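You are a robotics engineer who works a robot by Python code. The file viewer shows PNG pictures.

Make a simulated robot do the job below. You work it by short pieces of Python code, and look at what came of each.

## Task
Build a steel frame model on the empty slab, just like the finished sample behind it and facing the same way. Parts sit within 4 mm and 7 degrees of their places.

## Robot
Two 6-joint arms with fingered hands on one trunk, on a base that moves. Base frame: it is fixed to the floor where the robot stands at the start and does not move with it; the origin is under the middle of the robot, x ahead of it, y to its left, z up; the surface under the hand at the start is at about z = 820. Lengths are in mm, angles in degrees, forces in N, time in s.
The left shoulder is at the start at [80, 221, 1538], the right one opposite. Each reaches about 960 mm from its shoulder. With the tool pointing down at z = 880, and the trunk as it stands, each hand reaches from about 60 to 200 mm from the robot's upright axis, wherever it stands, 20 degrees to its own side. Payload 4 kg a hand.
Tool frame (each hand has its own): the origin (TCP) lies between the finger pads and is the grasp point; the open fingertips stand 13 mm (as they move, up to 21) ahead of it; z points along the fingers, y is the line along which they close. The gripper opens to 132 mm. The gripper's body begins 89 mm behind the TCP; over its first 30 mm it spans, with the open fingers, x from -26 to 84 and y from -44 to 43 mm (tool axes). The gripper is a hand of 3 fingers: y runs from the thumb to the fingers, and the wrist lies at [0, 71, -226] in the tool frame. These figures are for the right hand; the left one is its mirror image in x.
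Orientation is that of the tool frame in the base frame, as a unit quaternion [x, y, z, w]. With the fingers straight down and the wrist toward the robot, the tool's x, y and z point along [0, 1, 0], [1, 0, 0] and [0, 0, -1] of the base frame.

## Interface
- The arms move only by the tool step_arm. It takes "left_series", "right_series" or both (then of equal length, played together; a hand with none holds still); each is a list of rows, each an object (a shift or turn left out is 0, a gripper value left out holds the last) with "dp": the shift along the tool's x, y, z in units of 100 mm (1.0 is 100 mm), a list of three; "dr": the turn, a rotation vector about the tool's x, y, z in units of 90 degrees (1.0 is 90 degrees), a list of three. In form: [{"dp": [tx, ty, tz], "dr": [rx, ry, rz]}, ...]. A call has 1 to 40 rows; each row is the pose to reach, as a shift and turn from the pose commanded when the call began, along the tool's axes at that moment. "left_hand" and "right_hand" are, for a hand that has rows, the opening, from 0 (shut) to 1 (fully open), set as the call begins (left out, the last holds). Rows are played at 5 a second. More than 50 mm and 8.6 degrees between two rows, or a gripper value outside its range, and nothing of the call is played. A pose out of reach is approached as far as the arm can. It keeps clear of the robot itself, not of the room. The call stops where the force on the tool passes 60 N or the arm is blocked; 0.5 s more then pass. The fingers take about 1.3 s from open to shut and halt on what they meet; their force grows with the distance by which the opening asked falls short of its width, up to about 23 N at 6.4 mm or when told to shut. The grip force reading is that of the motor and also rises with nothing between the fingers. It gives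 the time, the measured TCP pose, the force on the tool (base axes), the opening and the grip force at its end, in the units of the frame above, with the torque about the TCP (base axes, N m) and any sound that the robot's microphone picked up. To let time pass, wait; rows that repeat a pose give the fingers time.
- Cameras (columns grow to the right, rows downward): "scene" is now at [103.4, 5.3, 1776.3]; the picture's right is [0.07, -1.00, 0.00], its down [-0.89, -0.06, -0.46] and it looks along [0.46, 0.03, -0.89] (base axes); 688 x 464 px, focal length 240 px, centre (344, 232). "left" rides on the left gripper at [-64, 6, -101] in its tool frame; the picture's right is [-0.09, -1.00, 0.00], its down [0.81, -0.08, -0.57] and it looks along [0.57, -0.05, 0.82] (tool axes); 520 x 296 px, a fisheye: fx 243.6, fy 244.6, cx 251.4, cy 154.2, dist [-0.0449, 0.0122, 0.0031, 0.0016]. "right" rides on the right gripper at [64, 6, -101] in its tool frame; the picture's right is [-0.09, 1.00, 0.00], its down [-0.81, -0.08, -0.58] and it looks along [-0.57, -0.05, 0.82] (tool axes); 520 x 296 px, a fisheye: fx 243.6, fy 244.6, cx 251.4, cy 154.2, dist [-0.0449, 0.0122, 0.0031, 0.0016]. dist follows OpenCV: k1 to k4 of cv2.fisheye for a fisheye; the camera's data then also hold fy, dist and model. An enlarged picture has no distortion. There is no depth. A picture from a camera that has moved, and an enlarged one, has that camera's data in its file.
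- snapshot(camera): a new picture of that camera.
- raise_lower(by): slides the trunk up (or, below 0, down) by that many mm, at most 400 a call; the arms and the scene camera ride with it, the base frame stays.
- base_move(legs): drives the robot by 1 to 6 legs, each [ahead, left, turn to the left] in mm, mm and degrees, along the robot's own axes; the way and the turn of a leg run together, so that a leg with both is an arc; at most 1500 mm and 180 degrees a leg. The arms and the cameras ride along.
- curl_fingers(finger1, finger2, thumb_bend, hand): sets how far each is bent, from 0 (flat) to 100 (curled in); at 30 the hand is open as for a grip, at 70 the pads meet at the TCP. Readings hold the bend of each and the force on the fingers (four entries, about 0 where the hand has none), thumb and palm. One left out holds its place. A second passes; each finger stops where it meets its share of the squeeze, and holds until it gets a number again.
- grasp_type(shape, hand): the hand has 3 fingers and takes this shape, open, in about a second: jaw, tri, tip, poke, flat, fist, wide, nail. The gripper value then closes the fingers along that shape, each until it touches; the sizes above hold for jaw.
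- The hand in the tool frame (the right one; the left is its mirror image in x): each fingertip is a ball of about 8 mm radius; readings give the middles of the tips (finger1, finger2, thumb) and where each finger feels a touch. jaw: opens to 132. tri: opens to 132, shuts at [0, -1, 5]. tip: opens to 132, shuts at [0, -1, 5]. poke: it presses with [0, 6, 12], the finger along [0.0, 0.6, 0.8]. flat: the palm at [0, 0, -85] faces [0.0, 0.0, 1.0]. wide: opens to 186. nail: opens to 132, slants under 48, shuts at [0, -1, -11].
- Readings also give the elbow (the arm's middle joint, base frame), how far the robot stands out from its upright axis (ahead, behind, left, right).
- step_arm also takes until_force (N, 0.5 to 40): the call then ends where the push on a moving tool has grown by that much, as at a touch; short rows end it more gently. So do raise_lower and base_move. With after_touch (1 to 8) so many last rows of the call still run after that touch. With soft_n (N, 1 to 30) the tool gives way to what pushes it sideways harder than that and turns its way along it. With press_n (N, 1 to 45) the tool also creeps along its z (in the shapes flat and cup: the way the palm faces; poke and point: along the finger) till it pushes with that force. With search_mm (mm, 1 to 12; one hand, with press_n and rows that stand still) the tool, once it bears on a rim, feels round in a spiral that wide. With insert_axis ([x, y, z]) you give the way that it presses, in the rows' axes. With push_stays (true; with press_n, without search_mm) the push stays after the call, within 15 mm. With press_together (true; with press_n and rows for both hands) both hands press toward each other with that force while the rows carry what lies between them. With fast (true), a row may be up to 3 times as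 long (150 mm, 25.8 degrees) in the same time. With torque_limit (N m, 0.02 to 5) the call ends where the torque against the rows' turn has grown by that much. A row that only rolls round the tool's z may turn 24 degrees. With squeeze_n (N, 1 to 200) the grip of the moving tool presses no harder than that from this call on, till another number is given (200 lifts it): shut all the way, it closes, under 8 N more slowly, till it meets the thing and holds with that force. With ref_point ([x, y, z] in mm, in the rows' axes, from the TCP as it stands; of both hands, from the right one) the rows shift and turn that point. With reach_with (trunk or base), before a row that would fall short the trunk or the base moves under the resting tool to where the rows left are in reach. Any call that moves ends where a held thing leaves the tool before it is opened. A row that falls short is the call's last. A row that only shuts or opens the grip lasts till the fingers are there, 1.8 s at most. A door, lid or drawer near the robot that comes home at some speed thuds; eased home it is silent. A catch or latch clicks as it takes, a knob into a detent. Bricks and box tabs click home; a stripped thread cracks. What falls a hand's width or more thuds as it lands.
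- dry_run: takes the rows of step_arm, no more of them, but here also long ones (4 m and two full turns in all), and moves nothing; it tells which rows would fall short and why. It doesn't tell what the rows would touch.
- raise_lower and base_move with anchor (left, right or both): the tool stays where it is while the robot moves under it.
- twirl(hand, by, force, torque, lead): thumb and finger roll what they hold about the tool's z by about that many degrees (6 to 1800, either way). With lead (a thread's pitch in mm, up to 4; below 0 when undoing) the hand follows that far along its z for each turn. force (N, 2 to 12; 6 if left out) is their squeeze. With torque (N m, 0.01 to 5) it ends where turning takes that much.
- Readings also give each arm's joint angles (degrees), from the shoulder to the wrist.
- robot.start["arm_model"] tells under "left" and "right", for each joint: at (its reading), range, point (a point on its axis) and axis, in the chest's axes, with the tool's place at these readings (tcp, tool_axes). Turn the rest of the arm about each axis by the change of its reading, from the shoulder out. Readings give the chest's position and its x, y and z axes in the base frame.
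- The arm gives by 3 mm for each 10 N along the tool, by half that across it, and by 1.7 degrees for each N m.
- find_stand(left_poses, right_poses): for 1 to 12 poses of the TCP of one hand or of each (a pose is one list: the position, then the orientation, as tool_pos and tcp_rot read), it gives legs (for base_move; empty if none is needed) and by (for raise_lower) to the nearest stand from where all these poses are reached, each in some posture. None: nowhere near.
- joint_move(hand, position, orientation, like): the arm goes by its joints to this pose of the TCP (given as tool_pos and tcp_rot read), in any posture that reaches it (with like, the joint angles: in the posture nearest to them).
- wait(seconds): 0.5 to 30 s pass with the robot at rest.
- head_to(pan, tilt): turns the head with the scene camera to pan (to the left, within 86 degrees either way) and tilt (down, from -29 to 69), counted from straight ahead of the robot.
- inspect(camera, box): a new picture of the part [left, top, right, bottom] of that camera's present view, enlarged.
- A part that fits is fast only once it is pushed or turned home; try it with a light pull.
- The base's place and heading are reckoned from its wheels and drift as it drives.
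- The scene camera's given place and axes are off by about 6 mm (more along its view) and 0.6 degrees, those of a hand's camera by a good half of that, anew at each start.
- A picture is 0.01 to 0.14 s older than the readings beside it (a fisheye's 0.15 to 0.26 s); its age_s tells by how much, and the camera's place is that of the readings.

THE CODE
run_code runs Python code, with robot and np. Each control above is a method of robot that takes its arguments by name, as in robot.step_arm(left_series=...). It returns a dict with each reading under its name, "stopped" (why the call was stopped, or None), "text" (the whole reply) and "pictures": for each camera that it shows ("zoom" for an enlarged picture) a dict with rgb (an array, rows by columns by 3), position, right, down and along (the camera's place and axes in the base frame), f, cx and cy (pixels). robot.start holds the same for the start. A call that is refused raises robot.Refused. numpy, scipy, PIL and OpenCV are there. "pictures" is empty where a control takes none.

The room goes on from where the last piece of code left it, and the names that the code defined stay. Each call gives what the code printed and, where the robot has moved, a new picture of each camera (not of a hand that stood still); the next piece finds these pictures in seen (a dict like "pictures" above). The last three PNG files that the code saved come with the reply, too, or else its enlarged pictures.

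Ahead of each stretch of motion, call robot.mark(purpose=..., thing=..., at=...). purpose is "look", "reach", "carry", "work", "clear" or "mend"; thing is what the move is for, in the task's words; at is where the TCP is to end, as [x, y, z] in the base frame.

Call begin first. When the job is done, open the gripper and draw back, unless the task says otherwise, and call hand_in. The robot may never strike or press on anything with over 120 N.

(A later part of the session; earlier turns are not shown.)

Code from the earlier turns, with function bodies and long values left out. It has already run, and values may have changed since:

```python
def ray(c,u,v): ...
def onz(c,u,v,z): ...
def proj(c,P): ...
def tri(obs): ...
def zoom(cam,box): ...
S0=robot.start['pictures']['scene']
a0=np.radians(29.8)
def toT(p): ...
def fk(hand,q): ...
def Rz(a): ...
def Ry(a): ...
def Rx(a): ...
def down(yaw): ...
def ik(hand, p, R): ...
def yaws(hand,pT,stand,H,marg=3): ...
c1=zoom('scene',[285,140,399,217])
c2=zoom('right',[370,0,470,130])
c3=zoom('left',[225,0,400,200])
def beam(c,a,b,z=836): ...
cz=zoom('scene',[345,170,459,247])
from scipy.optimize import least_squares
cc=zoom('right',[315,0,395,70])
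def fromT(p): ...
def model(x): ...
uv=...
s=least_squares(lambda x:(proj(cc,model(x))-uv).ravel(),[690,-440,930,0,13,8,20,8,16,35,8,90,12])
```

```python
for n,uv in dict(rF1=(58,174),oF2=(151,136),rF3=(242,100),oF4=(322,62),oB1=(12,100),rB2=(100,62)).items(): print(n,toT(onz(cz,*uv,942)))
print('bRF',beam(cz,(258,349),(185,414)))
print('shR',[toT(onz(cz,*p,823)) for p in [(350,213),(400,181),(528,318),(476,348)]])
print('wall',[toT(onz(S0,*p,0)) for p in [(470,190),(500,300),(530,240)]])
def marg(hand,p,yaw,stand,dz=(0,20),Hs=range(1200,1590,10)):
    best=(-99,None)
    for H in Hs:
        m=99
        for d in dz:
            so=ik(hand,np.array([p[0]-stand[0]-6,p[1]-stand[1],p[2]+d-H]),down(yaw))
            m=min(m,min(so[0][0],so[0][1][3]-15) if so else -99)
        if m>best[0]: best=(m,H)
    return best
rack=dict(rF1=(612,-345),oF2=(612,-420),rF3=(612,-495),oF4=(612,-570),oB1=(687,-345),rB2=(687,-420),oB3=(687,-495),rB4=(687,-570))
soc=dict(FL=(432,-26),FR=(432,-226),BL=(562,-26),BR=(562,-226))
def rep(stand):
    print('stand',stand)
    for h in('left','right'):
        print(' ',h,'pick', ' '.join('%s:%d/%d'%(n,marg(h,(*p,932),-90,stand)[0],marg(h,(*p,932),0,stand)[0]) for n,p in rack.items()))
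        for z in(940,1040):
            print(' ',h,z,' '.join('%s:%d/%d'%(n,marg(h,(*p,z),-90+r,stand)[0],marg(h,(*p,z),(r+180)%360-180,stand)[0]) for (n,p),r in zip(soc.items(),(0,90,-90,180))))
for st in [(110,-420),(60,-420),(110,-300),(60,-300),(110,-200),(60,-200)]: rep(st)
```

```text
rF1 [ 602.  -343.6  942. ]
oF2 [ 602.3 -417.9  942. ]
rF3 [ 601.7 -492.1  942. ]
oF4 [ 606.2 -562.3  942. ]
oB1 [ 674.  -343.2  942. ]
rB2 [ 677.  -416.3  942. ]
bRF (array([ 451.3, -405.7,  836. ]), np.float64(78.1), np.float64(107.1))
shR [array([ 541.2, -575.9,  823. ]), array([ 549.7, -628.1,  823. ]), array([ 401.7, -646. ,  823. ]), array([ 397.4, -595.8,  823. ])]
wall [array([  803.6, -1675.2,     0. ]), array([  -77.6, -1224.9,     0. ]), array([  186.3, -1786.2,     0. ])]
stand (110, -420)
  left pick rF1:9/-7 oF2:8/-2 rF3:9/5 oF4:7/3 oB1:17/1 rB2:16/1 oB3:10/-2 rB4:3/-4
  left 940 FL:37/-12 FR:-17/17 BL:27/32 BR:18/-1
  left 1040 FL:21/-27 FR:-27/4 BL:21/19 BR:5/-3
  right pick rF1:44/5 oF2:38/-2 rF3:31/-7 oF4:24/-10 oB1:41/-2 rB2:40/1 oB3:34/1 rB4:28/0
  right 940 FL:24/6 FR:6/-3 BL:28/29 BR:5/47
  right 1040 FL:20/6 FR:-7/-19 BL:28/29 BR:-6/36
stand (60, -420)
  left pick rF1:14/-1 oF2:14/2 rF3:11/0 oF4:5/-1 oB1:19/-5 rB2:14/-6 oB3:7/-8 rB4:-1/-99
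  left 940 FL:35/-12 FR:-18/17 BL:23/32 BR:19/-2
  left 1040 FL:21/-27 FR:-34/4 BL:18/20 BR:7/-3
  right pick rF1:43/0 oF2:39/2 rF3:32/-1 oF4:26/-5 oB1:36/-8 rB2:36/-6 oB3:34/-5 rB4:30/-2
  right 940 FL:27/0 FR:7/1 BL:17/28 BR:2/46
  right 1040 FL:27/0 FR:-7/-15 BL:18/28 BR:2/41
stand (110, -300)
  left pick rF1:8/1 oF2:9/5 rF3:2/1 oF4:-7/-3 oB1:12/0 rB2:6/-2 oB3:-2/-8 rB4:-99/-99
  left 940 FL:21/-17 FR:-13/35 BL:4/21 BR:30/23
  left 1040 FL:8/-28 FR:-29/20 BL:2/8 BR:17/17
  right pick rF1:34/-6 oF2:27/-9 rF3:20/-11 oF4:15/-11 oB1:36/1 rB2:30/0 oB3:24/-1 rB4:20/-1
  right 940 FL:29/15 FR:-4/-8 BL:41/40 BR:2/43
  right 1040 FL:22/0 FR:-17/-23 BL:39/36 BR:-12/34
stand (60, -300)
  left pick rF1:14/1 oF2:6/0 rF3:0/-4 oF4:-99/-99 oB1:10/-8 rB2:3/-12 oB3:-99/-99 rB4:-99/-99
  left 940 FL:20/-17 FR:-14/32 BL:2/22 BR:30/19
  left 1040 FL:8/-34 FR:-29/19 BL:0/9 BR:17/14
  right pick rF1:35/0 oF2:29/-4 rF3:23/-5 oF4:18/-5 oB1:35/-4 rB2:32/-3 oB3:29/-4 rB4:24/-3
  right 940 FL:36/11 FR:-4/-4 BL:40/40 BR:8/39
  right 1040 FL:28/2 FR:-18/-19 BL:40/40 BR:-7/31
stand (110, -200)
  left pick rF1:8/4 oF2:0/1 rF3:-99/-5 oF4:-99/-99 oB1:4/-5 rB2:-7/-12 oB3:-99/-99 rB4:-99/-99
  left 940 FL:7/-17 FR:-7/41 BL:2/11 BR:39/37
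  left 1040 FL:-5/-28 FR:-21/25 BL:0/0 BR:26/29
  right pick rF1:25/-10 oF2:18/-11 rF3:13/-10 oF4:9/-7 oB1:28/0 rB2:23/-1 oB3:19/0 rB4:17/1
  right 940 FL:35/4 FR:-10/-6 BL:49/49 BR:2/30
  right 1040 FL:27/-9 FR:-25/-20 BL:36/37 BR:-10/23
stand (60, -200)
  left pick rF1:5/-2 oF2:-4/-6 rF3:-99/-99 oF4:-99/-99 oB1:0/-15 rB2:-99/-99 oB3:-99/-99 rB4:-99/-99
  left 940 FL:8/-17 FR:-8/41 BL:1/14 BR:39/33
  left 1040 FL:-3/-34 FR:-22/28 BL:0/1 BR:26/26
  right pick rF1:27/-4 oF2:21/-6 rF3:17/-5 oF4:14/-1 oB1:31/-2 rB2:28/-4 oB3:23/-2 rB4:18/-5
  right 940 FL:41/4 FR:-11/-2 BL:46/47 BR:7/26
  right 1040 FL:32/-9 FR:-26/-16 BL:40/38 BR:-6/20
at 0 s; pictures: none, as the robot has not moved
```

```python
tgt=fromT([110,-400,0])[:2]-np.array([-0.5,4.8])
th=np.radians(29.7)
V=np.array([[np.sin(th)/th,-(1-np.cos(th))/th],[(1-np.cos(th))/th,np.sin(th)/th]])
v=np.linalg.solve(V,tgt); print(tgt,v)
robot.mark(purpose='reach',thing='long brace',at=[float(x) for x in fromT([789,-476,1071])])
st=robot.base_move(legs=[[float(v[0]),float(v[1]),29.7]])
print(st['text'])
```

```text
[ 294.7 -297.2] [ 211.1 -366.9]
time: 3.1
left_tool_pos: [817.6, 258.0, 1074.2]
left_tcp_rot: [0.489, 0.837, 0.213, 0.125]
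left_force: [0.3, -0.6, -0.8]
left_moment: [0.0, 0.0, 0.0]
left_finger_gap: 132.2
left_grip_force: 0.1
left_shape: jaw
left_bend: [30.0, 30.0, 30.0]
left_finger forces: [0.0, 0.1, 0.0, 0.0, 0.0, 0.0]
left_fingertips: [[-12.7, 73.5, 5.4], [11.6, 73.9, 4.9], [0.2, -75.4, 4.1]]
left_joint angles: [0.0, 37.1, 0.0, 67.0, 0.0, -115.4, 0.0]
left_elbow: [475.6, 64.9, 1262.0]
right_tool_pos: [921.6, -26.4, 1070.7]
right_tcp_rot: [0.504, 0.864, -0.002, -0.001]
right_force: [0.1, -0.3, -0.3]
right_moment: [0.02, 0.01, -0.06]
right_finger_gap: 131.9
right_grip_force: 0.1
right_shape: jaw
right_bend: [30.0, 30.0, 30.0]
right_finger forces: [0.0, 0.0, 0.0, 0.0, 0.0, 0.0]
right_fingertips: [[11.6, 73.6, 4.1], [-11.6, 74.0, 5.1], [-0.5, -75.2, 3.6]]
right_joint angles: [-12.2, 65.6, 0.0, 10.7, 8.6, -115.3, 13.2]
right_elbow: [736.1, -206.6, 1416.4]
trunk travel left (down, up): [-791.0, 49.0]
robot x, y, heading: [289.2, -291.1, 29.0]
stands out: [811.0, 290.0, 292.0, 306.0]
chest position: [297.1, -288.6, 1538.2]
chest axes: [[0.8712, 0.4909, -0.0045], [-0.4909, 0.8712, 0.0002], [0.004, 0.002, 1.0]]
head pan, tilt: [3.9, 62.4]
at 3 s; pictures: scene, right, left
```

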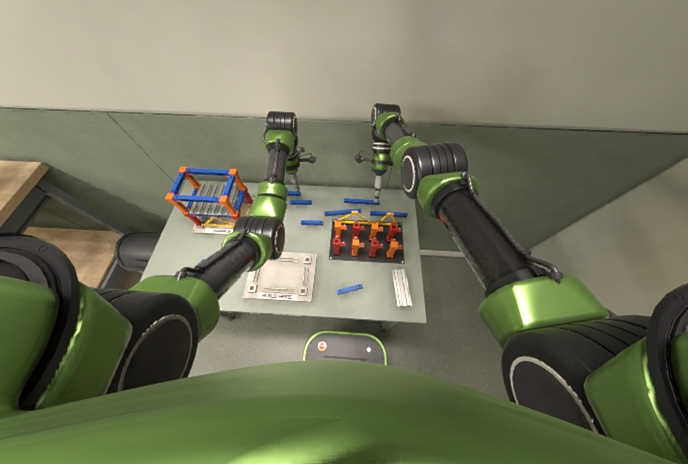

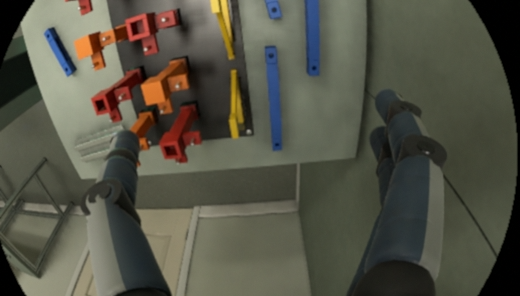

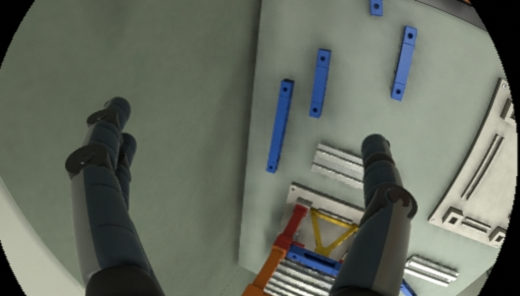

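```python
DB={}
def keep(name,c,hand=None):
    DB[name]=dict(c); DB[name]['st']={k:v for k,v in st.items() if k not in('pictures','text')}; DB[name]['hand']=hand
    return DB[name]
def Z(name,cam,box):
    return keep(name,zoom(cam,box),cam)
print(repr(st['left_tcp_rot']),repr(st['left_tool_pos']))
Z('sA_sample','scene',[160,160,274,237])
Z('lA_sample','left',[240,170,400,296])
Z('sA_rack','scene',[318,192,432,269])
```

```text
[0.489, 0.837, 0.213, 0.125] [817.6, 258.0, 1074.2]
at 3 s; pictures: 023_zoom.png, 024_zoom.png, 025_zoom.png
```

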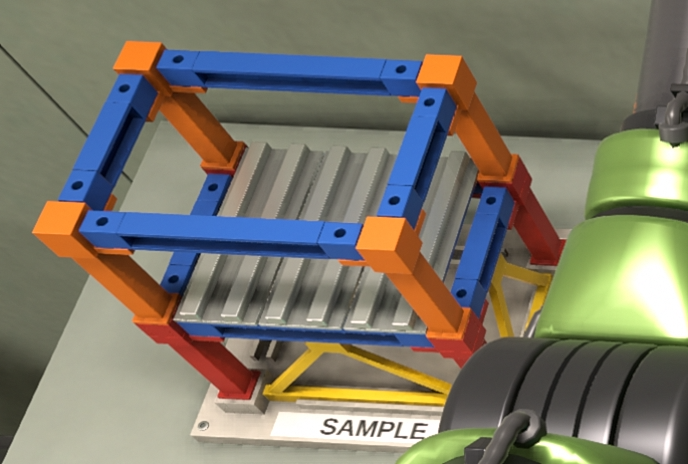

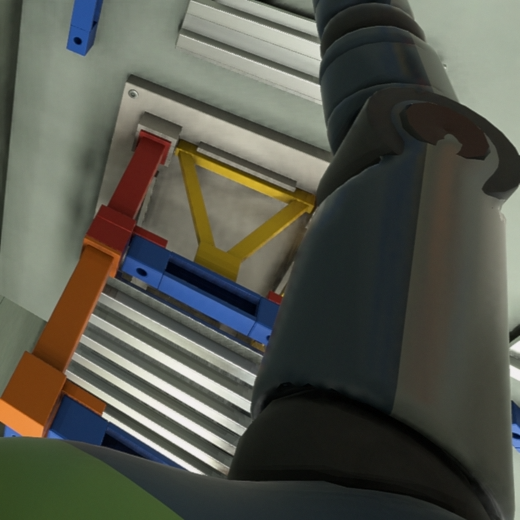

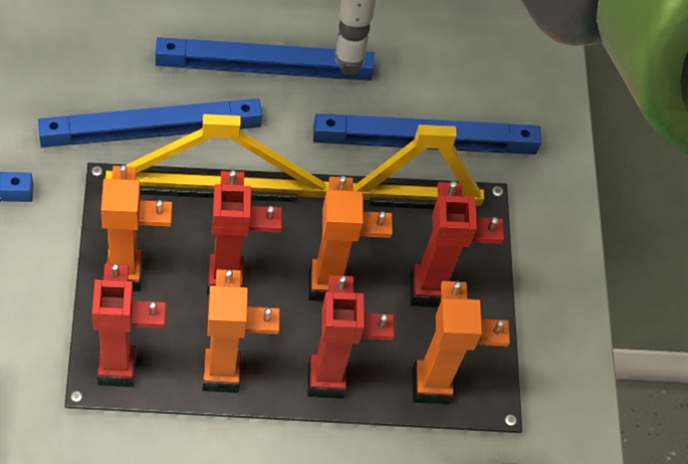

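```python
import time
Z('rA_1','right',[85,0,215,130])
Z('rA_2','right',[195,0,335,155])
Z('sA_slab','scene',[225,238,339,315])
```

```text
at 3 s; pictures: 026_zoom.png, 027_zoom.png, 028_zoom.png
```

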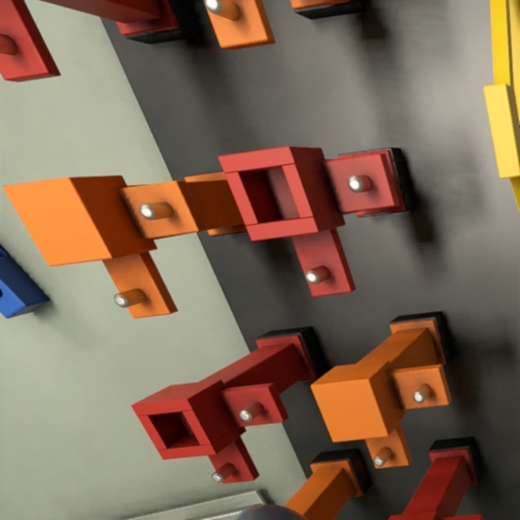

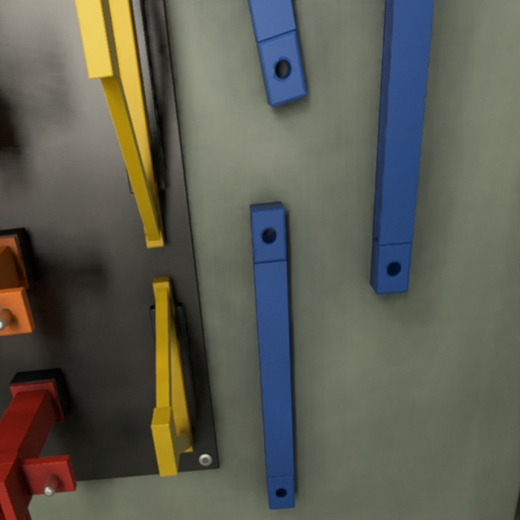

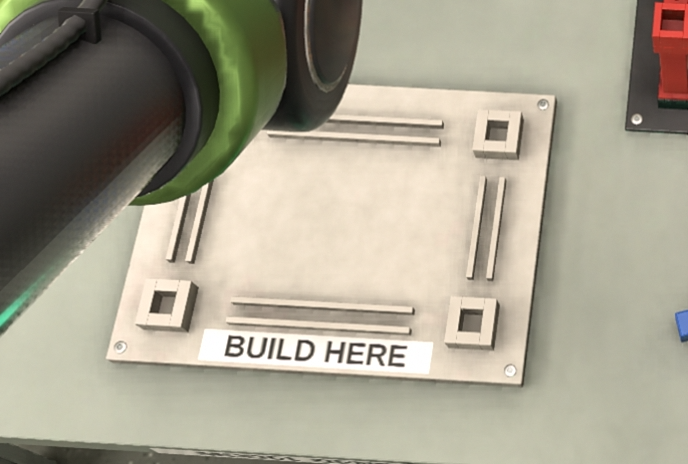

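```python
src=r'''
import numpy as np, cv2
from scipy.optimize import least_squares
from scipy.ndimage import map_coordinates
from scipy.spatial.transform import Rotation as Rot
from PIL import Image
RT=Rz(29.8).T   # base -> T
def poseR(x): return Rz(x[5])@Ry(x[4])@Rx(x[3])
def Rpose(R,p):
    e=Rot.from_matrix(R).as_euler('ZYX',degrees=True); return np.array([*p,e[2],e[1],e[0]])
def toolT(s,h):
    return RT@np.array(s[h+'_tool_pos']), RT@Rot.from_quat(s[h+'_tcp_rot']).as_matrix()
def bsegs(x0,x1,y0,y1,z0,z1,faces='tvb'):
    c=[(x0,y0),(x1,y0),(x1,y1),(x0,y1)]; S=[]
    for i in range(4):
        a,b=c[i],c[(i+1)%4]
        if 't' in faces: S.append([(*a,z1),(*b,z1)])
        if 'b' in faces: S.append([(*a,z0),(*b,z0)])
        if 'v' in faces: S.append([(*a,z0),(*a,z1)])
    return S
def circ(x,y,z,r,n=12):
    a=np.linspace(0,2*np.pi,n+1); r=r*(1+(np.pi/n)**2/3)
    return [[(x+r*np.cos(a[i]),y+r*np.sin(a[i]),z),(x+r*np.cos(a[i+1]),y+r*np.sin(a[i+1]),z)] for i in range(n)]
def walls(x,y,h,hi,z0,z1,zf):
    return [(x-h,x-hi,y-h,y+h,z0,z1),(x+hi,x+h,y-h,y+h,z0,z1),(x-h,x+h,y-h,y-hi,z0,z1),(x-h,x+h,y+hi,y+h,z0,z1),(x-h,x+h,y-h,y+h,z0,zf)]
def m_col(d,red,peg=False):
    h,hi,hh,zb,bl,bw,sh,zf,ft,pg,pl=d
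    B=[(h,bl,-bw,bw,-hh,-zb),(-bw,bw,-bl,-h,-hh,-zb),(-h,h,-h,h,-zf-ft,-zf)]
    S=bsegs(-h,h,-h,h,-hh,0)
    for b in B: S+=bsegs(*b)
    S+=bsegs(-sh,sh,-sh,sh,-zf,-hh,'vb'); B.append((-sh,sh,-sh,sh,-zf,-hh))
    if red: S+=bsegs(-hi,hi,-hi,hi,-12,0,'tv'); B+=walls(0,0,h,hi,-hh,0,-12)
    else: B.append((-h,h,-h,h,-hh,0))
    B+=[(23,29,-3,3,-zb,-9),(-3,3,-29,-23,-zb,-9)]
    if peg: S+=bsegs(-pg,pg,-pg,pg,-zf-ft-pl,-zf-ft,'vb'); B.append((-pg,pg,-pg,pg,-zf-ft-pl,-zf-ft))
    return S,B
def m_beam(d,long):   # origin top centre, along x
    e,w,hh,hr,hs,eb=d; s=hs+(35 if long else 0); L=s+e
    S=bsegs(-L,L,-w,w,-hh,0,'tv')+circ(s,0,0,hr)+circ(-s,0,0,hr)
    S+=[[(g*L,-w,-hh),(g*L,w,-hh)] for g in(1,-1)]+[[(-L,g*w,-hh),(L,g*w,-hh)] for g in(1,-1)]
    return S,[(-L,L,-w,w,-hh,0)]
def m_slab(d):  # origin: socket-top level, centre
    sx,sy,h,hi,sh,ax,ay,th,rl,rs,ri,ro,rh=d; S=[];B=[]
    for x in(-sx,sx):
        for y in(-sy,sy):
            S+=bsegs(x-h,x+h,y-h,y+h,-sh,0)+bsegs(x-hi,x+hi,y-hi,y+hi,-sh,0,'t'); B+=walls(x,y,h,hi,-sh,0,-sh+.01)
    b=(-ax,ax,-ay,ay,-sh-th,-sh); S+=bsegs(*b,'t'); B.append(b)
    for g in(1,-1):
        for a,c in((ri,ro),(-ro,-ri)):
            for b in((g*sx+a,g*sx+c,-rl,rl,-sh,-sh+rh),(-rs,rs,g*sy+a,g*sy+c,-sh,-sh+rh)):
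                S+=bsegs(*b,'t');B.append(b)
    return S,B
def m_brace(d,long): # origin top centre of the block, along x
    bx,by,bz,H,L,w,bh=d; L=L+(35 if long else 0)
    B=[(-bx,bx,-by,by,-bz,0),(-L,L,-w,w,-H,-H+bh)]
    S=bsegs(*B[0],'tv')+bsegs(*B[1],'tv')
    for g in(1,-1):
        for t in np.linspace(0,1,14):
            x=g*(6+(L-10)*t); z=-bz+4+(-H+bh+bz-4)*t; B.append((x-5,x+5,-w,w,z-4,z+4))
    return S,B
MODELS=dict(red=lambda P:m_col(P['dcol'],1),ora=lambda P:m_col(P['dcol'],0),redp=lambda P:m_col(P['dcol'],1,1),orap=lambda P:m_col(P['dcol'],0,1),
  bL=lambda P:m_beam(P['dbeam'],1),bS=lambda P:m_beam(P['dbeam'],0),slab=lambda P:m_slab(P['dslab']),brL=lambda P:m_brace(P['dbrace'],1),brS=lambda P:m_brace(P['dbrace'],0))
def camT(c,P):
    R=RT@np.array([c['right'],c['down'],c['along']]).T; u,_,vt=np.linalg.svd(R); R=u@vt
    p=RT@np.array(c['position']); k=P['cam_'+c['hand']]
    p=p+R@k[:3]; R=R@Rot.from_rotvec(np.radians(k[3:6])).as_matrix()
    n=P.get('n_%s_%.1f'%(c['hand'],c['st']['time']))
    if n is not None: p=p+n[:3]; R=Rot.from_rotvec(np.radians(n[3:])).as_matrix()@R
    o={a:c[a] for a in('f','fy','cx','cy','model','dist') if a in c}
    o.update(position=p,right=R[:,0],down=R[:,1],along=R[:,2]); return o
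def objpose(o,c,P):
    kind,par=OBJ[o]; x=P[o]; R=poseR(x); p=x[:3]
    if par:
        tp,tR=toolT(c['st'],par); R0=down(0).T
        return tp+tR@R0@p, tR@R0@R
    return p,R
def visible(pts,cam,occ):
    ok=np.ones(len(pts),bool)
    for p,R,B in occ:
        a=(pts-p)@R; d=(cam-p)@R-a; d=np.where(abs(d)<1e-9,1e-9,d)
        for b in B:
            lo=np.array(b[0::2])+.12; hi=np.array(b[1::2])-.12
            if (hi<=lo).any(): continue
            t1=(lo-a)/d; t2=(hi-a)/d
            tn=np.minimum(t1,t2).max(1); tf=np.maximum(t1,t2).min(1)
            ok&=~((tf>np.maximum(tn,0))&(tn<1))
    return ok
def samples(c,objs,P,occl=(),step=7):
    C=camT(c,P); Hh,W=c['rgb'].shape[:2]; occ=[]; out=[]; G={}
    for o in list(objs)+[x for x in occl if x not in objs]:
        S,B=MODELS[OBJ[o][0]](P); p,R=objpose(o,c,P); occ.append((p,R,B)); G[o]=np.array(S,float)@R.T+p
    for o in objs:
        S=G[o]; front=((S-C['position'])@C['along']>15).all(1)
        a=proj(C,S[:,0]); b=proj(C,S[:,1]); L=np.linalg.norm(b-a,axis=1)
        I=[];T=[]
        for i in np.where(front&(L>1.5))[0]:
            n=int(min(max(1,L[i]//step),150)); I+=[i]*n; T+=list((np.arange(n)+.5)/n)
        if not I: continue
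        I=np.array(I);T=np.array(T); X=S[I,0]+(S[I,1]-S[I,0])*T[:,None]; uv=proj(C,X)
        tg=proj(C,X+(S[I,1]-S[I,0])*1e-3)-uv; tg/=np.linalg.norm(tg,axis=1)[:,None]
        ok=(uv[:,0]>3)&(uv[:,0]<W-4)&(uv[:,1]>3)&(uv[:,1]<Hh-4)
        ok[ok]=visible(X[ok],C['position'],occ)
        if ok.any(): out.append(dict(o=o,I=I[ok],T=T[ok],uv=uv[ok],tg=tg[ok]))
    return out
def colmask(c,kind):
    key='m_'+kind[:2]
    if key not in c:
        hsv=cv2.cvtColor(c['rgb'],cv2.COLOR_RGB2HSV).astype(int); h,s,v=hsv[...,0],hsv[...,1],hsv[...,2]
        if kind[:2]=='re': m=((h<7)|(h>170))&(s>90)
        elif kind[:2]=='or': m=(h>=6)&(h<19)&(s>110)
        elif kind[:2]=='br': m=(h>=19)&(h<34)&(s>110)
        elif kind[0]=='b': m=(h>100)&(h<125)&(s>115)
        else: m=(s<60)&(v>95)
        c[key]=cv2.dilate(m.astype(np.uint8),np.ones((7,7),np.uint8))>0
    return c[key]
def match(c,sm,rad,thr=2.0):
    if 'g' not in c: c['g']=cv2.GaussianBlur(c['rgb'].astype(np.float32),(0,0),0.8)
    out=[]; r=np.arange(-rad-1,rad+1.01,.5)
    for s in sm:
        uv,tg=s['uv'],s['tg']; n=np.stack([-tg[:,1],tg[:,0]],1)
        Q=uv[:,None,None]+n[:,None,None]*r[None,:,None,None]+tg[:,None,None]*np.array([-1.5,0,1.5])[None,None,:,None]
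        pr=np.stack([map_coordinates(c['g'][...,k],[Q[...,1]-PIX,Q[...,0]-PIX],order=1,mode='nearest').mean(2) for k in range(3)],-1)
        g=np.linalg.norm(pr[:,2:]-pr[:,:-2],axis=2); rr=r[1:-1]
        pk=np.zeros_like(g); pk[:,1:-1]=np.where((g[:,1:-1]>=g[:,:-2])&(g[:,1:-1]>g[:,2:]),g[:,1:-1],0)
        sc=np.sqrt(pk)*np.exp(-.5*(rr/(rad*.7))**2); j=np.clip(sc.argmax(1),1,len(rr)-2); i=np.arange(len(j))
        a,b,d=g[i,j-1],g[i,j],g[i,j+1]; off=rr[j]+.5*np.clip(.5*(a-d)/np.minimum(a-2*b+d,-1e-6),-1,1)
        q=uv+n*off[:,None]; m=colmask(c,OBJ[s['o']][0]); Hh,W=m.shape
        ok=(pk[i,j]>thr)&m[np.clip(q[:,1].round().astype(int),0,Hh-1),np.clip(q[:,0].round().astype(int),0,W-1)]
        if ok.any(): out.append(dict(o=s['o'],I=s['I'][ok],T=s['T'][ok],q=q[ok],n=n[ok],w=np.minimum(1,pk[i,j][ok]/10)**.5,N=len(ok)))
    return out
def fit(views,free,rads=(10,6,3,2),occl=(),pts=(),verbose=True,P0=None):
    # views: {pic:[objs]} ; free: {block: sigmas (0 = fixed)} ; pts: (pic,obj,local xyz,u,v)
    idx=[(k,i) for k,s in free.items() for i in range(len(s)) if s[i]>0]
    sig=np.array([free[k][i] for k,i in idx],float); x0=np.array([(P0 or {}).get(k,P[k])[i] for k,i in idx],float); x=np.array([P[k][i] for k,i in idx],float)
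    def setx(x):
        for (k,i),v in zip(idx,x): P[k][i]=v
    for rad in rads:
        M={n:match(DB[n],samples(DB[n],o,P,occl),rad) for n,o in views.items()} if rad else {}
        sc=max(.6,rad/4) if rad else 5
        def res(x,split=False):
            setx(x); out=[];mc={};per={}
            for n,ms in M.items():
                C=camT(DB[n],P)
                for m in ms:
                    k=OBJ[m['o']][0]
                    if k not in mc: mc[k]=np.array(MODELS[k](P)[0],float)
                    S=mc[k]; p,R=objpose(m['o'],DB[n],P)
                    X=(S[m['I'],0]+(S[m['I'],1]-S[m['I'],0])*m['T'][:,None])@R.T+p
                    e=((proj(C,X)-m['q'])*m['n']).sum(1); per[n,m['o']]=(e,m['N'])
                    out.append(.5*m['w']*np.sign(e)*np.sqrt(np.log1p((e/sc)**2)))
            for n,o,l,u,v in pts:
                p,R=objpose(o,DB[n],P); out.append((proj(camT(DB[n],P),R@np.array(l,float)+p)[0]-[u,v])/2)
            if split: return per
            return np.concatenate(out+[(x-x0)/sig])
        s=least_squares(res,x,max_nfev=12,x_scale=np.minimum(sig,1),diff_step=None); x=s.x; setx(x)
    sd=np.sqrt(np.diag(np.linalg.pinv(s.jac.T@s.jac)))
    if verbose:
        per=res(x,True)
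        if verbose>1 or len(per)<10: print('; '.join('%s/%s %d/%d %.2f'%(n,o,(abs(e)<1).sum(),N,np.median(abs(e))) for (n,o),(e,N) in per.items()))
        else: print('; '.join('%s %.2f'%(n,np.median(np.concatenate([abs(e) for (m,o),(e,N) in per.items() if m==n]+[[1]]))) for n in views))
        for k in free:
            print(k,np.array2string(P[k],precision=2),'+-',np.array2string(np.array([d for (kk,i),d in zip(idx,sd) if kk==k]),precision=2))
def show(names,objs,fn='ov.png',occl=(),scale=1):
    ims=[]
    for n in ([names] if isinstance(names,str) else names):
        c=DB[n]; im=cv2.resize(c['rgb'],None,fx=scale,fy=scale,interpolation=cv2.INTER_CUBIC).copy()
        for s in samples(c,objs[n] if isinstance(objs,dict) else objs,P,occl,step=4):
            for u,v in s['uv']: cv2.circle(im,(int(((u-PIX+.5)*scale-.5)*16),int(((v-PIX+.5)*scale-.5)*16)),11,(0,255,0),-1,cv2.LINE_AA,4)
        ims.append(im)
    h=max(i.shape[0] for i in ims)
    Image.fromarray(np.hstack([np.pad(i,((0,h-i.shape[0]),(0,0),(0,0))) for i in ims])).save(fn)
'''
open('vis.py','w').write(src); exec(src)
PIX=0.5
P=dict(cam_scene=np.zeros(6),cam_left=np.zeros(6),cam_right=np.zeros(6),
 dcol=np.array([12,7.3,24,20,33.5,8,8,100,3,6,11.]),dbeam=np.array([11,8,18,4,39,22.]),dslab=np.array([65,100,16,7.3,12,98,133,8,58,36,5,9,8.]),dbrace=np.array([13,5,20,90,47,4,8.]))
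OBJ={}
def add(n,kind,pose,par=None): OBJ[n]=(kind,par); P[n]=np.array(list(pose)+[0]*(6-len(pose)),float)
C=camT(DB['sA_rack'],P)
tops=dict(rF1=(112,292),oF2=(228,297),rF3=(344,305),oF4=(462,310),oB1=(120,193),rB2=(232,198),oB3=(343,204),rB4=(458,209))
for n,uv in tops.items():
    add(n,'red' if n[0]=='r' else 'ora',onz(C,*uv,940)); print(n,P[n])
C1=camT(DB['rA_1'],P)
for n,uv in dict(rB2=(268,193),oF2=(60,222),rF3=(172,428),oB3=(353,410)).items(): print(n,tri([(C,*tops[n]),(C1,*uv)]))
C=camT(DB['sA_slab'],P)
print([onz(C,*uv,840) for uv in[(164,300),(472,320),(498,130)]])
```

```text
rF1 [ 604.9 -341.   940.     0.     0.     0. ]
oF2 [ 605.9 -415.1  940.     0.     0.     0. ]
rF3 [ 604.7 -489.   940.     0.     0.     0. ]
oF4 [ 605.8 -563.8  940.     0.     0.     0. ]
oB1 [ 677.4 -340.8  940.     0.     0.     0. ]
rB2 [ 678.2 -415.   940.     0.     0.     0. ]
oB3 [ 678.1 -488.2  940.     0.     0.     0. ]
rB4 [ 679.  -563.7  940.     0.     0.     0. ]
rB2 (array([ 678.4, -414.5,  939.5]), [0.47032075277750746, 0.4703207527776033])
oF2 (array([ 605.2, -415. ,  941.5]), [0.08471452171730165, 0.08471452171731314])
rF3 (array([ 604.2, -488.7,  941.2]), [0.12574777921014027, 0.12574777921036256])
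oB3 (array([ 679.7, -489.1,  937.6]), [0.6393608485265834, 0.6393608485265837])
[array([427.1, -19.9, 840. ]), array([ 426.4, -221.7,  840. ]), array([ 557.1, -221.5,  840. ])]
at 3 s; pictures: none, as the robot has not moved
```

```python
cols=list(tops)
add('slab','slab',[492,-121,840,0,0,0])
P0={'cam_scene':np.zeros(6),'cam_left':np.zeros(6),'cam_right':np.zeros(6)}
CS=[5,5,7,.6,.6,.6]; CH=[3,3,3,.4,.4,.4]
fr={n:[3,3,3,0,0,2] for n in cols}
fit({'sA_rack':cols,'rA_1':['rB2','oF2','rF3','oB3','rB4']},fr,rads=(8,5),occl=cols,verbose=False)
fr.update(dcol=[1,1,2,2,2,1,1,4,1,0,0],cam_scene=CS)
fit({'sA_rack':cols,'rA_1':['rB2','oF2','rF3','oB3','rB4']},fr,rads=(5,3,2),occl=cols,P0=P0)
show(['sA_rack','rA_1'],cols)
```

```text
sA_rack 0.23; rA_1 0.24
rF1 [ 601.74 -340.22  938.9     0.      0.      0.52] +- [1.36 0.33 2.44 0.49]
oF2 [ 602.25 -415.27  938.9     0.      0.      0.46] +- [0.65 0.05 0.79 0.18]
rF3 [ 602.83 -490.39  938.9     0.      0.      0.56] +- [0.65 0.26 0.79 0.22]
oF4 [ 602.83 -565.16  939.91    0.      0.      0.68] +- [1.35 0.65 2.38 0.52]
oB1 [ 676.77 -339.7   940.46    0.      0.      0.49] +- [1.45 0.34 2.44 0.5 ]
rB2 [ 678.31 -414.67  938.74    0.      0.      0.53] +- [0.4  0.05 0.81 0.17]
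oB3 [ 678.88 -489.84  938.63    0.      0.      0.52] +- [0.4  0.26 0.82 0.22]
rB4 [ 679.49 -564.86  938.54    0.      0.      0.6 ] +- [0.42 0.53 0.87 0.4 ]
dcol [ 12.14   7.54  25.69  20.31  34.41   8.03   8.93 102.48   2.53   6.    11.  ] +- [0.05 0.06 0.18 0.15 0.13 0.05 0.06 0.47 0.43]
cam_scene [  2.56   3.12 -10.27   0.24  -0.2   -0.22] +- [1.26 1.98 2.91 0.11 0.07 0.09]
at 3 s; pictures: ov.png
```

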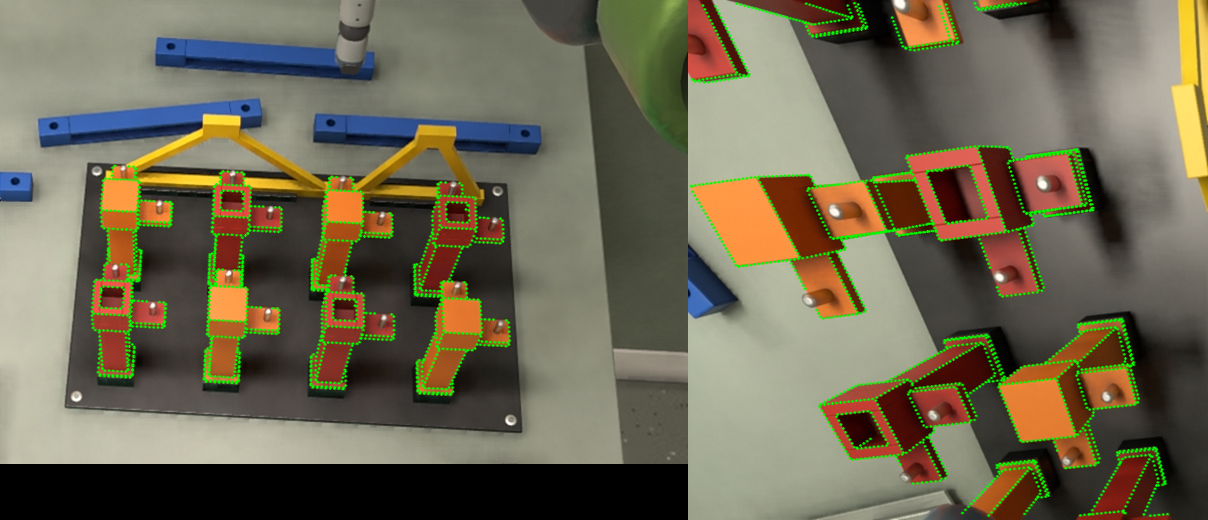

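```python
Z('lA_beams','left',[255,15,430,180]); Z('lA_slab','left',[420,70,520,260]); Z('sA_mid','scene',[272,175,386,252]); Z('sA_rf','scene',[325,250,439,327])
C=camT(DB['sA_rack'],P)
def addbeam(n,kind,C,a,b,z=838):
    A=onz(C,*a,z);B=onz(C,*b,z);d=B-A; add(n,kind,[*(A+B)/2,0,0,np.degrees(np.arctan2(d[1],d[0]))]); print(n,P[n],np.linalg.norm(d))
addbeam('b3','bL',C,(246,108),(54,126)); addbeam('b5','bL',C,(525,133),(331,123))
add('b4','bL',[*(onz(C,171,46,838)+[0,-74,0]),0,0,89.5])
C2=camT(DB['rA_2'],P)
print(tri([(C,221,119),(C2,88,20)]),tri([(C,436,129),(C2,163,452)]),tri([(C,331,123),(C2,269,235)]),tri([(C,525,133),(C2,281,492)]))
print(onz(C,110,178,832),onz(C,482,194,832),onz(C2,155,245,832),onz(C2,162,280,832),onz(C2,185,447,832))
```

```text
b3 [ 804.7 -350.5  838.     0.     0.   100.1] 149.13486930941505
b5 [ 808.6 -564.1  838.     0.     0.    90.2] 148.58759770750547
(array([ 755.7, -403.7,  917.8]), [0.7088381140455926, 0.7088381140456879]) (array([ 757.1, -555.9,  918.3]), [0.2752383578380009, 0.2752383578380663]) (array([ 813.4, -490.3,  829.8]), [0.31388645695042566, 0.313886456950386]) (array([ 813.3, -640. ,  830.8]), [0.23548133534076335, 0.2354813353407235])
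[ 751.9 -323.4  832. ] [ 756.3 -604.8  832. ] [ 757.3 -488.5  832. ] [ 758.3 -505.5  832. ] [ 758.1 -601.8  832. ]
at 3 s; pictures: 030_zoom.png, 031_zoom.png, 032_zoom.png
```

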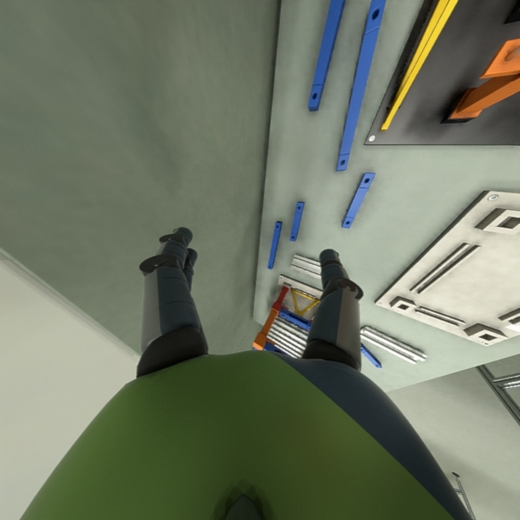

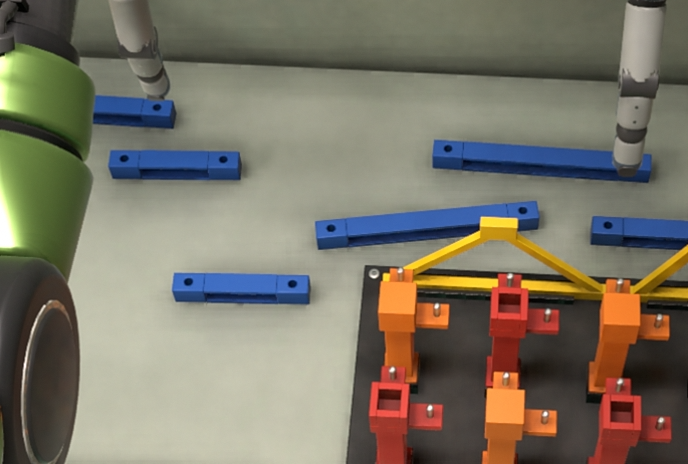

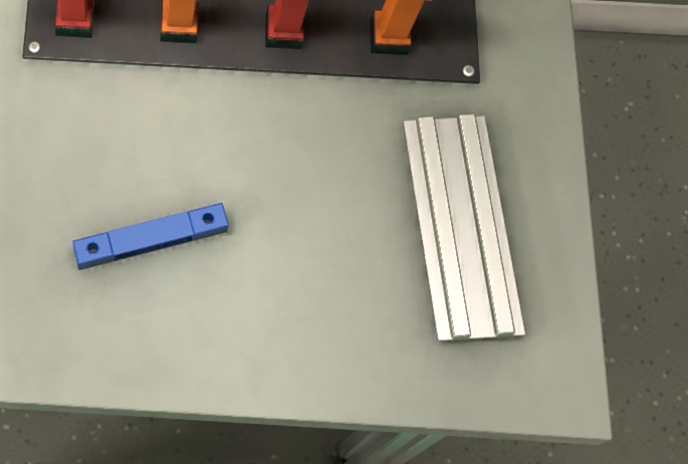

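```python
def drop(*ns):
    for n in ns: DB.pop(n,None)
C=camT(DB['sA_mid'],P)
addbeam('b2','bS',C,(293,284),(189,283),836); addbeam('lb2','bS',C,(224,160),(125,159),836)
add('lb1','bL',[*(onz(C,157,107,836)+[0,74,0]),0,0,89.5])
addbeam('bRF','bS',camT(DB['sA_rf'],P),(208,217),(93,247),836)
add('brL','brL',[756,-405,918,0,0,90.5]); add('brS','brS',[757.5,-555,918,0,0,90.5])
P['dbrace'][:]=[12,5,14,93,48,4,8]; P['dbeam'][:]=[11,8,18,4,39.5,22]
P['slab'][:]=[489,-121,837,0,0,0.3]
V={'sA_rack':cols+['b3','b4','b5','brL','brS'],'rA_1':['rB2','oF2','rF3','oB3','rB4','brL'],'rA_2':['b3','b4','b5','brL','brS','rB4'],'sA_mid':['b2','lb2','lb1','b3','b4','brL'],'sA_slab':['slab'],'lA_beams':['b2','lb2','lb1'],'sA_rf':['bRF']}
show(['rA_2','lA_beams'],V,'ov1.png',occl=cols); show(['sA_slab','sA_mid'],V,'ov2.png',occl=cols)
```

```text
b2 [ 739.8 -213.6  836.     0.     0.    93.1] 78.69553540127406
lb2 [ 848.9 -146.6  836.     0.     0.    93. ] 78.5453516444334
bRF [ 447.6 -403.2  836.     0.     0.   108.4] 78.48500802806953
at 3 s; pictures: ov1.png, ov2.png
```

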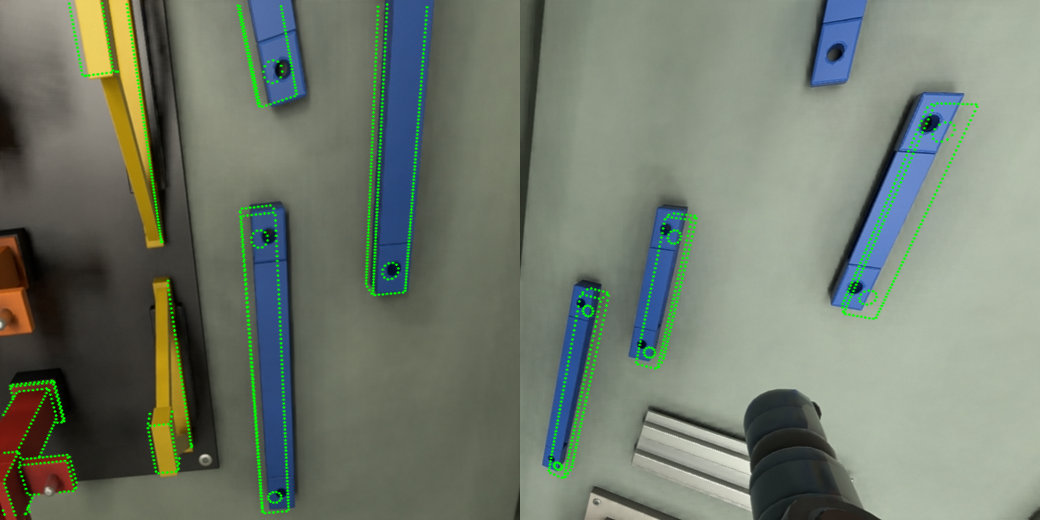

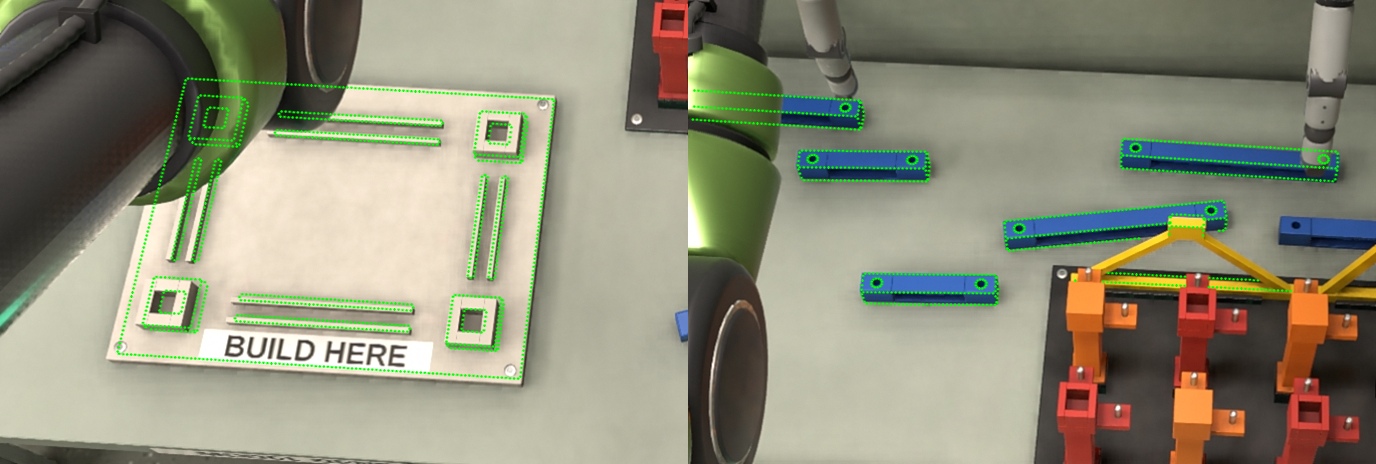

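```python
ZG={}; P['zg']=np.array([833.,939.,918.])
def objpose(o,c,P):
    kind,par=OBJ[o]; x=P[o]; R=poseR(x); p=x[:3].copy()
    if o in ZG: p[2]=P['zg'][ZG[o]]
    if par:
        tp,tR=toolT(c['st'],par); R0=down(0).T
        return tp+tR@R0@p, tR@R0@R
    return p,R
beams=['b2','b3','b4','b5','lb1','lb2','bRF']
for n in beams: ZG[n]=0
for n in cols: ZG[n]=1
for n in('brL','brS'): ZG[n]=2
hs=39.5;hl=74.5
PT=[('rA_2','b5',(hl,0,0),269,235),('rA_2','b5',(-hl,0,0),281,492),('rA_2','b3',(-hl,0,0),283,69),('rA_2','b4',(-hl,0,0),394,268),
('sA_rack','b5',(hl,0,0),331,123),('sA_rack','b5',(-hl,0,0),525,133),('sA_rack','b3',(-hl,0,0),246,108),('sA_rack','b3',(hl,0,0),54,126),('sA_rack','b4',(hl,0,0),171,46),
('sA_mid','b2',(-hs,0,0),293,284),('sA_mid','b2',(hs,0,0),189,283),('sA_mid','lb2',(-hs,0,0),224,160),('sA_mid','lb2',(hs,0,0),125,159),('sA_mid','lb1',(-hl,0,0),157,107),
('lA_beams','b2',(-hs,0,0),411,123),('lA_beams','b2',(hs,0,0),335,288),('lA_beams','lb2',(-hs,0,0),145,230),('lA_beams','lb2',(hs,0,0),123,344),('lA_beams','lb1',(-hl,0,0),62,303),('lA_beams','lb1',(hl,0,0),32,462),('lA_beams','b3',(hl,0,0),315,52),
('sA_slab','slab',(-65,100,0),164,300),('sA_slab','slab',(-65,-100,0),472,320),('sA_slab','slab',(65,-100,0),498,130),('sA_rf','bRF',(-hs,0,0),208,217),('sA_rf','bRF',(hs,0,0),93,247),
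('sA_rack','brL',(0,0,0),221,119),('sA_rack','brS',(0,0,0),436,129),('rA_2','brS',(0,0,0),163,452),('rA_2','brL',(0,0,0),88,20)]
PT+=[('sA_rack',n,(0,0,0),*uv) for n,uv in tops.items()]+[('rA_1',n,(0,0,0),*uv) for n,uv in dict(rB2=(268,193),oF2=(60,222),rF3=(172,428),oB3=(353,410)).items()]
fr={n:[9,9,0,0,0,3] for n in cols+beams+['brL','brS']}
fr.update(slab=[9,9,9,0,0,2],zg=[9,9,9],cam_scene=CS,cam_left=CH,cam_right=CH)
fit(V,fr,rads=(0,),pts=PT,P0=P0,verbose=False)
fr.update(dcol=[1,1,2,2,2,1,1,4,1,0,0],dbeam=[1,1,2,1,1,0],dbrace=[2,1,3,4,3,1,2],dslab=[0,0,1,1,2,3,3,0,2,2,1,1,2])
fit(V,fr,rads=(4,3,2),pts=PT,P0=P0,occl=cols)
show(['rA_2','lA_beams'],V,'ov1.png',occl=cols); show(['sA_slab','sA_mid'],V,'ov2.png',occl=cols)
```

```text
sA_rack 0.25; rA_1 0.23; rA_2 0.23; sA_mid 0.18; sA_slab 0.12; lA_beams 0.15; sA_rf 0.18
rF1 [ 608.61 -341.08  938.9     0.      0.      0.02] +- [1.53 1.51 0.85]
oF2 [ 604.61 -415.55  938.9     0.      0.      0.28] +- [1.53 1.51 0.27]
rF3 [ 604.87 -489.87  938.9     0.      0.      0.35] +- [1.58 1.54 0.3 ]
oF4 [ 608.27 -564.15  939.91    0.      0.      0.2 ] +- [1.72 1.59 0.72]
oB1 [ 679.48 -340.79  940.46    0.      0.      0.38] +- [1.5  1.47 0.56]
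rB2 [ 679.86 -415.18  938.74    0.      0.      0.3 ] +- [1.5  1.47 0.27]
oB3 [ 680.2  -489.49  938.63    0.      0.      0.31] +- [1.56 1.5  0.3 ]
rB4 [ 680.48 -563.8   938.54    0.      0.      0.48] +- [1.65 1.55 0.36]
b2 [ 744.72 -214.86  836.      0.      0.     92.27] +- [1.59 1.52 0.24]
b3 [ 809.81 -351.42  838.      0.      0.     99.81] +- [1.51 1.53 0.22]
b4 [ 875.41 -437.9   838.      0.      0.     88.85] +- [1.56 1.62 0.22]
b5 [ 812.92 -564.82  838.      0.      0.     89.89] +- [1.67 1.6  0.22]
lb1 [904.04 -52.88 836.     0.     0.    89.04] +- [1.94 1.79 0.26]
lb2 [ 853.59 -148.09  836.      0.      0.     92.86] +- [1.72 1.65 0.26]
bRF [ 452.03 -403.16  836.      0.      0.    108.06] +- [1.63 1.72 0.29]
brL [ 757.14 -404.22  918.      0.      0.     90.25] +- [1.5  1.53 0.24]
brS [ 757.77 -556.36  918.      0.      0.     90.32] +- [1.65 1.58 0.35]
slab [ 491.71 -122.02  848.47    0.      0.      0.27] +- [2.1  1.65 2.37 0.21]
zg [834.69 941.27 918.66] +- [2.07 1.98 2.01]
cam_scene [ 2.26  2.6  -2.34  0.38 -0.13 -0.08] +- [2.38 1.97 2.52 0.06 0.1  0.18]
cam_left [ 0.97  1.66  0.32 -0.1   0.11  0.11] +- [1.87 1.89 1.77 0.22 0.22 0.22]
cam_right [ 0.06  0.25  0.33 -0.1  -0.06  0.17] +- [1.53 1.63 1.77 0.04 0.13 0.17]
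dcol [ 12.01   7.46  25.42  20.08  34.05   7.95   8.77 101.5    2.49   6.    11.  ] +- [0.04 0.06 0.16 0.14 0.11 0.05 0.05 0.36 0.41]
dbeam [11.84  8.02 17.1   3.32 39.27 22.  ] +- [0.11 0.04 0.18 0.05 0.16]
dbrace [12.94  3.9  14.   93.5  48.66  4.11  7.87] +- [0.25 0.06 3.   1.82 0.65 0.08 1.79]
dslab [ 65.   100.    14.93   7.35  15.79  97.02 134.82   8.    59.68  34.83   4.73   8.42   7.72] +- [0.08 0.14 0.43 0.16 0.13 0.34 0.35 0.07 0.07 0.38]
at 3 s; pictures: ov1.png, ov2.png
```

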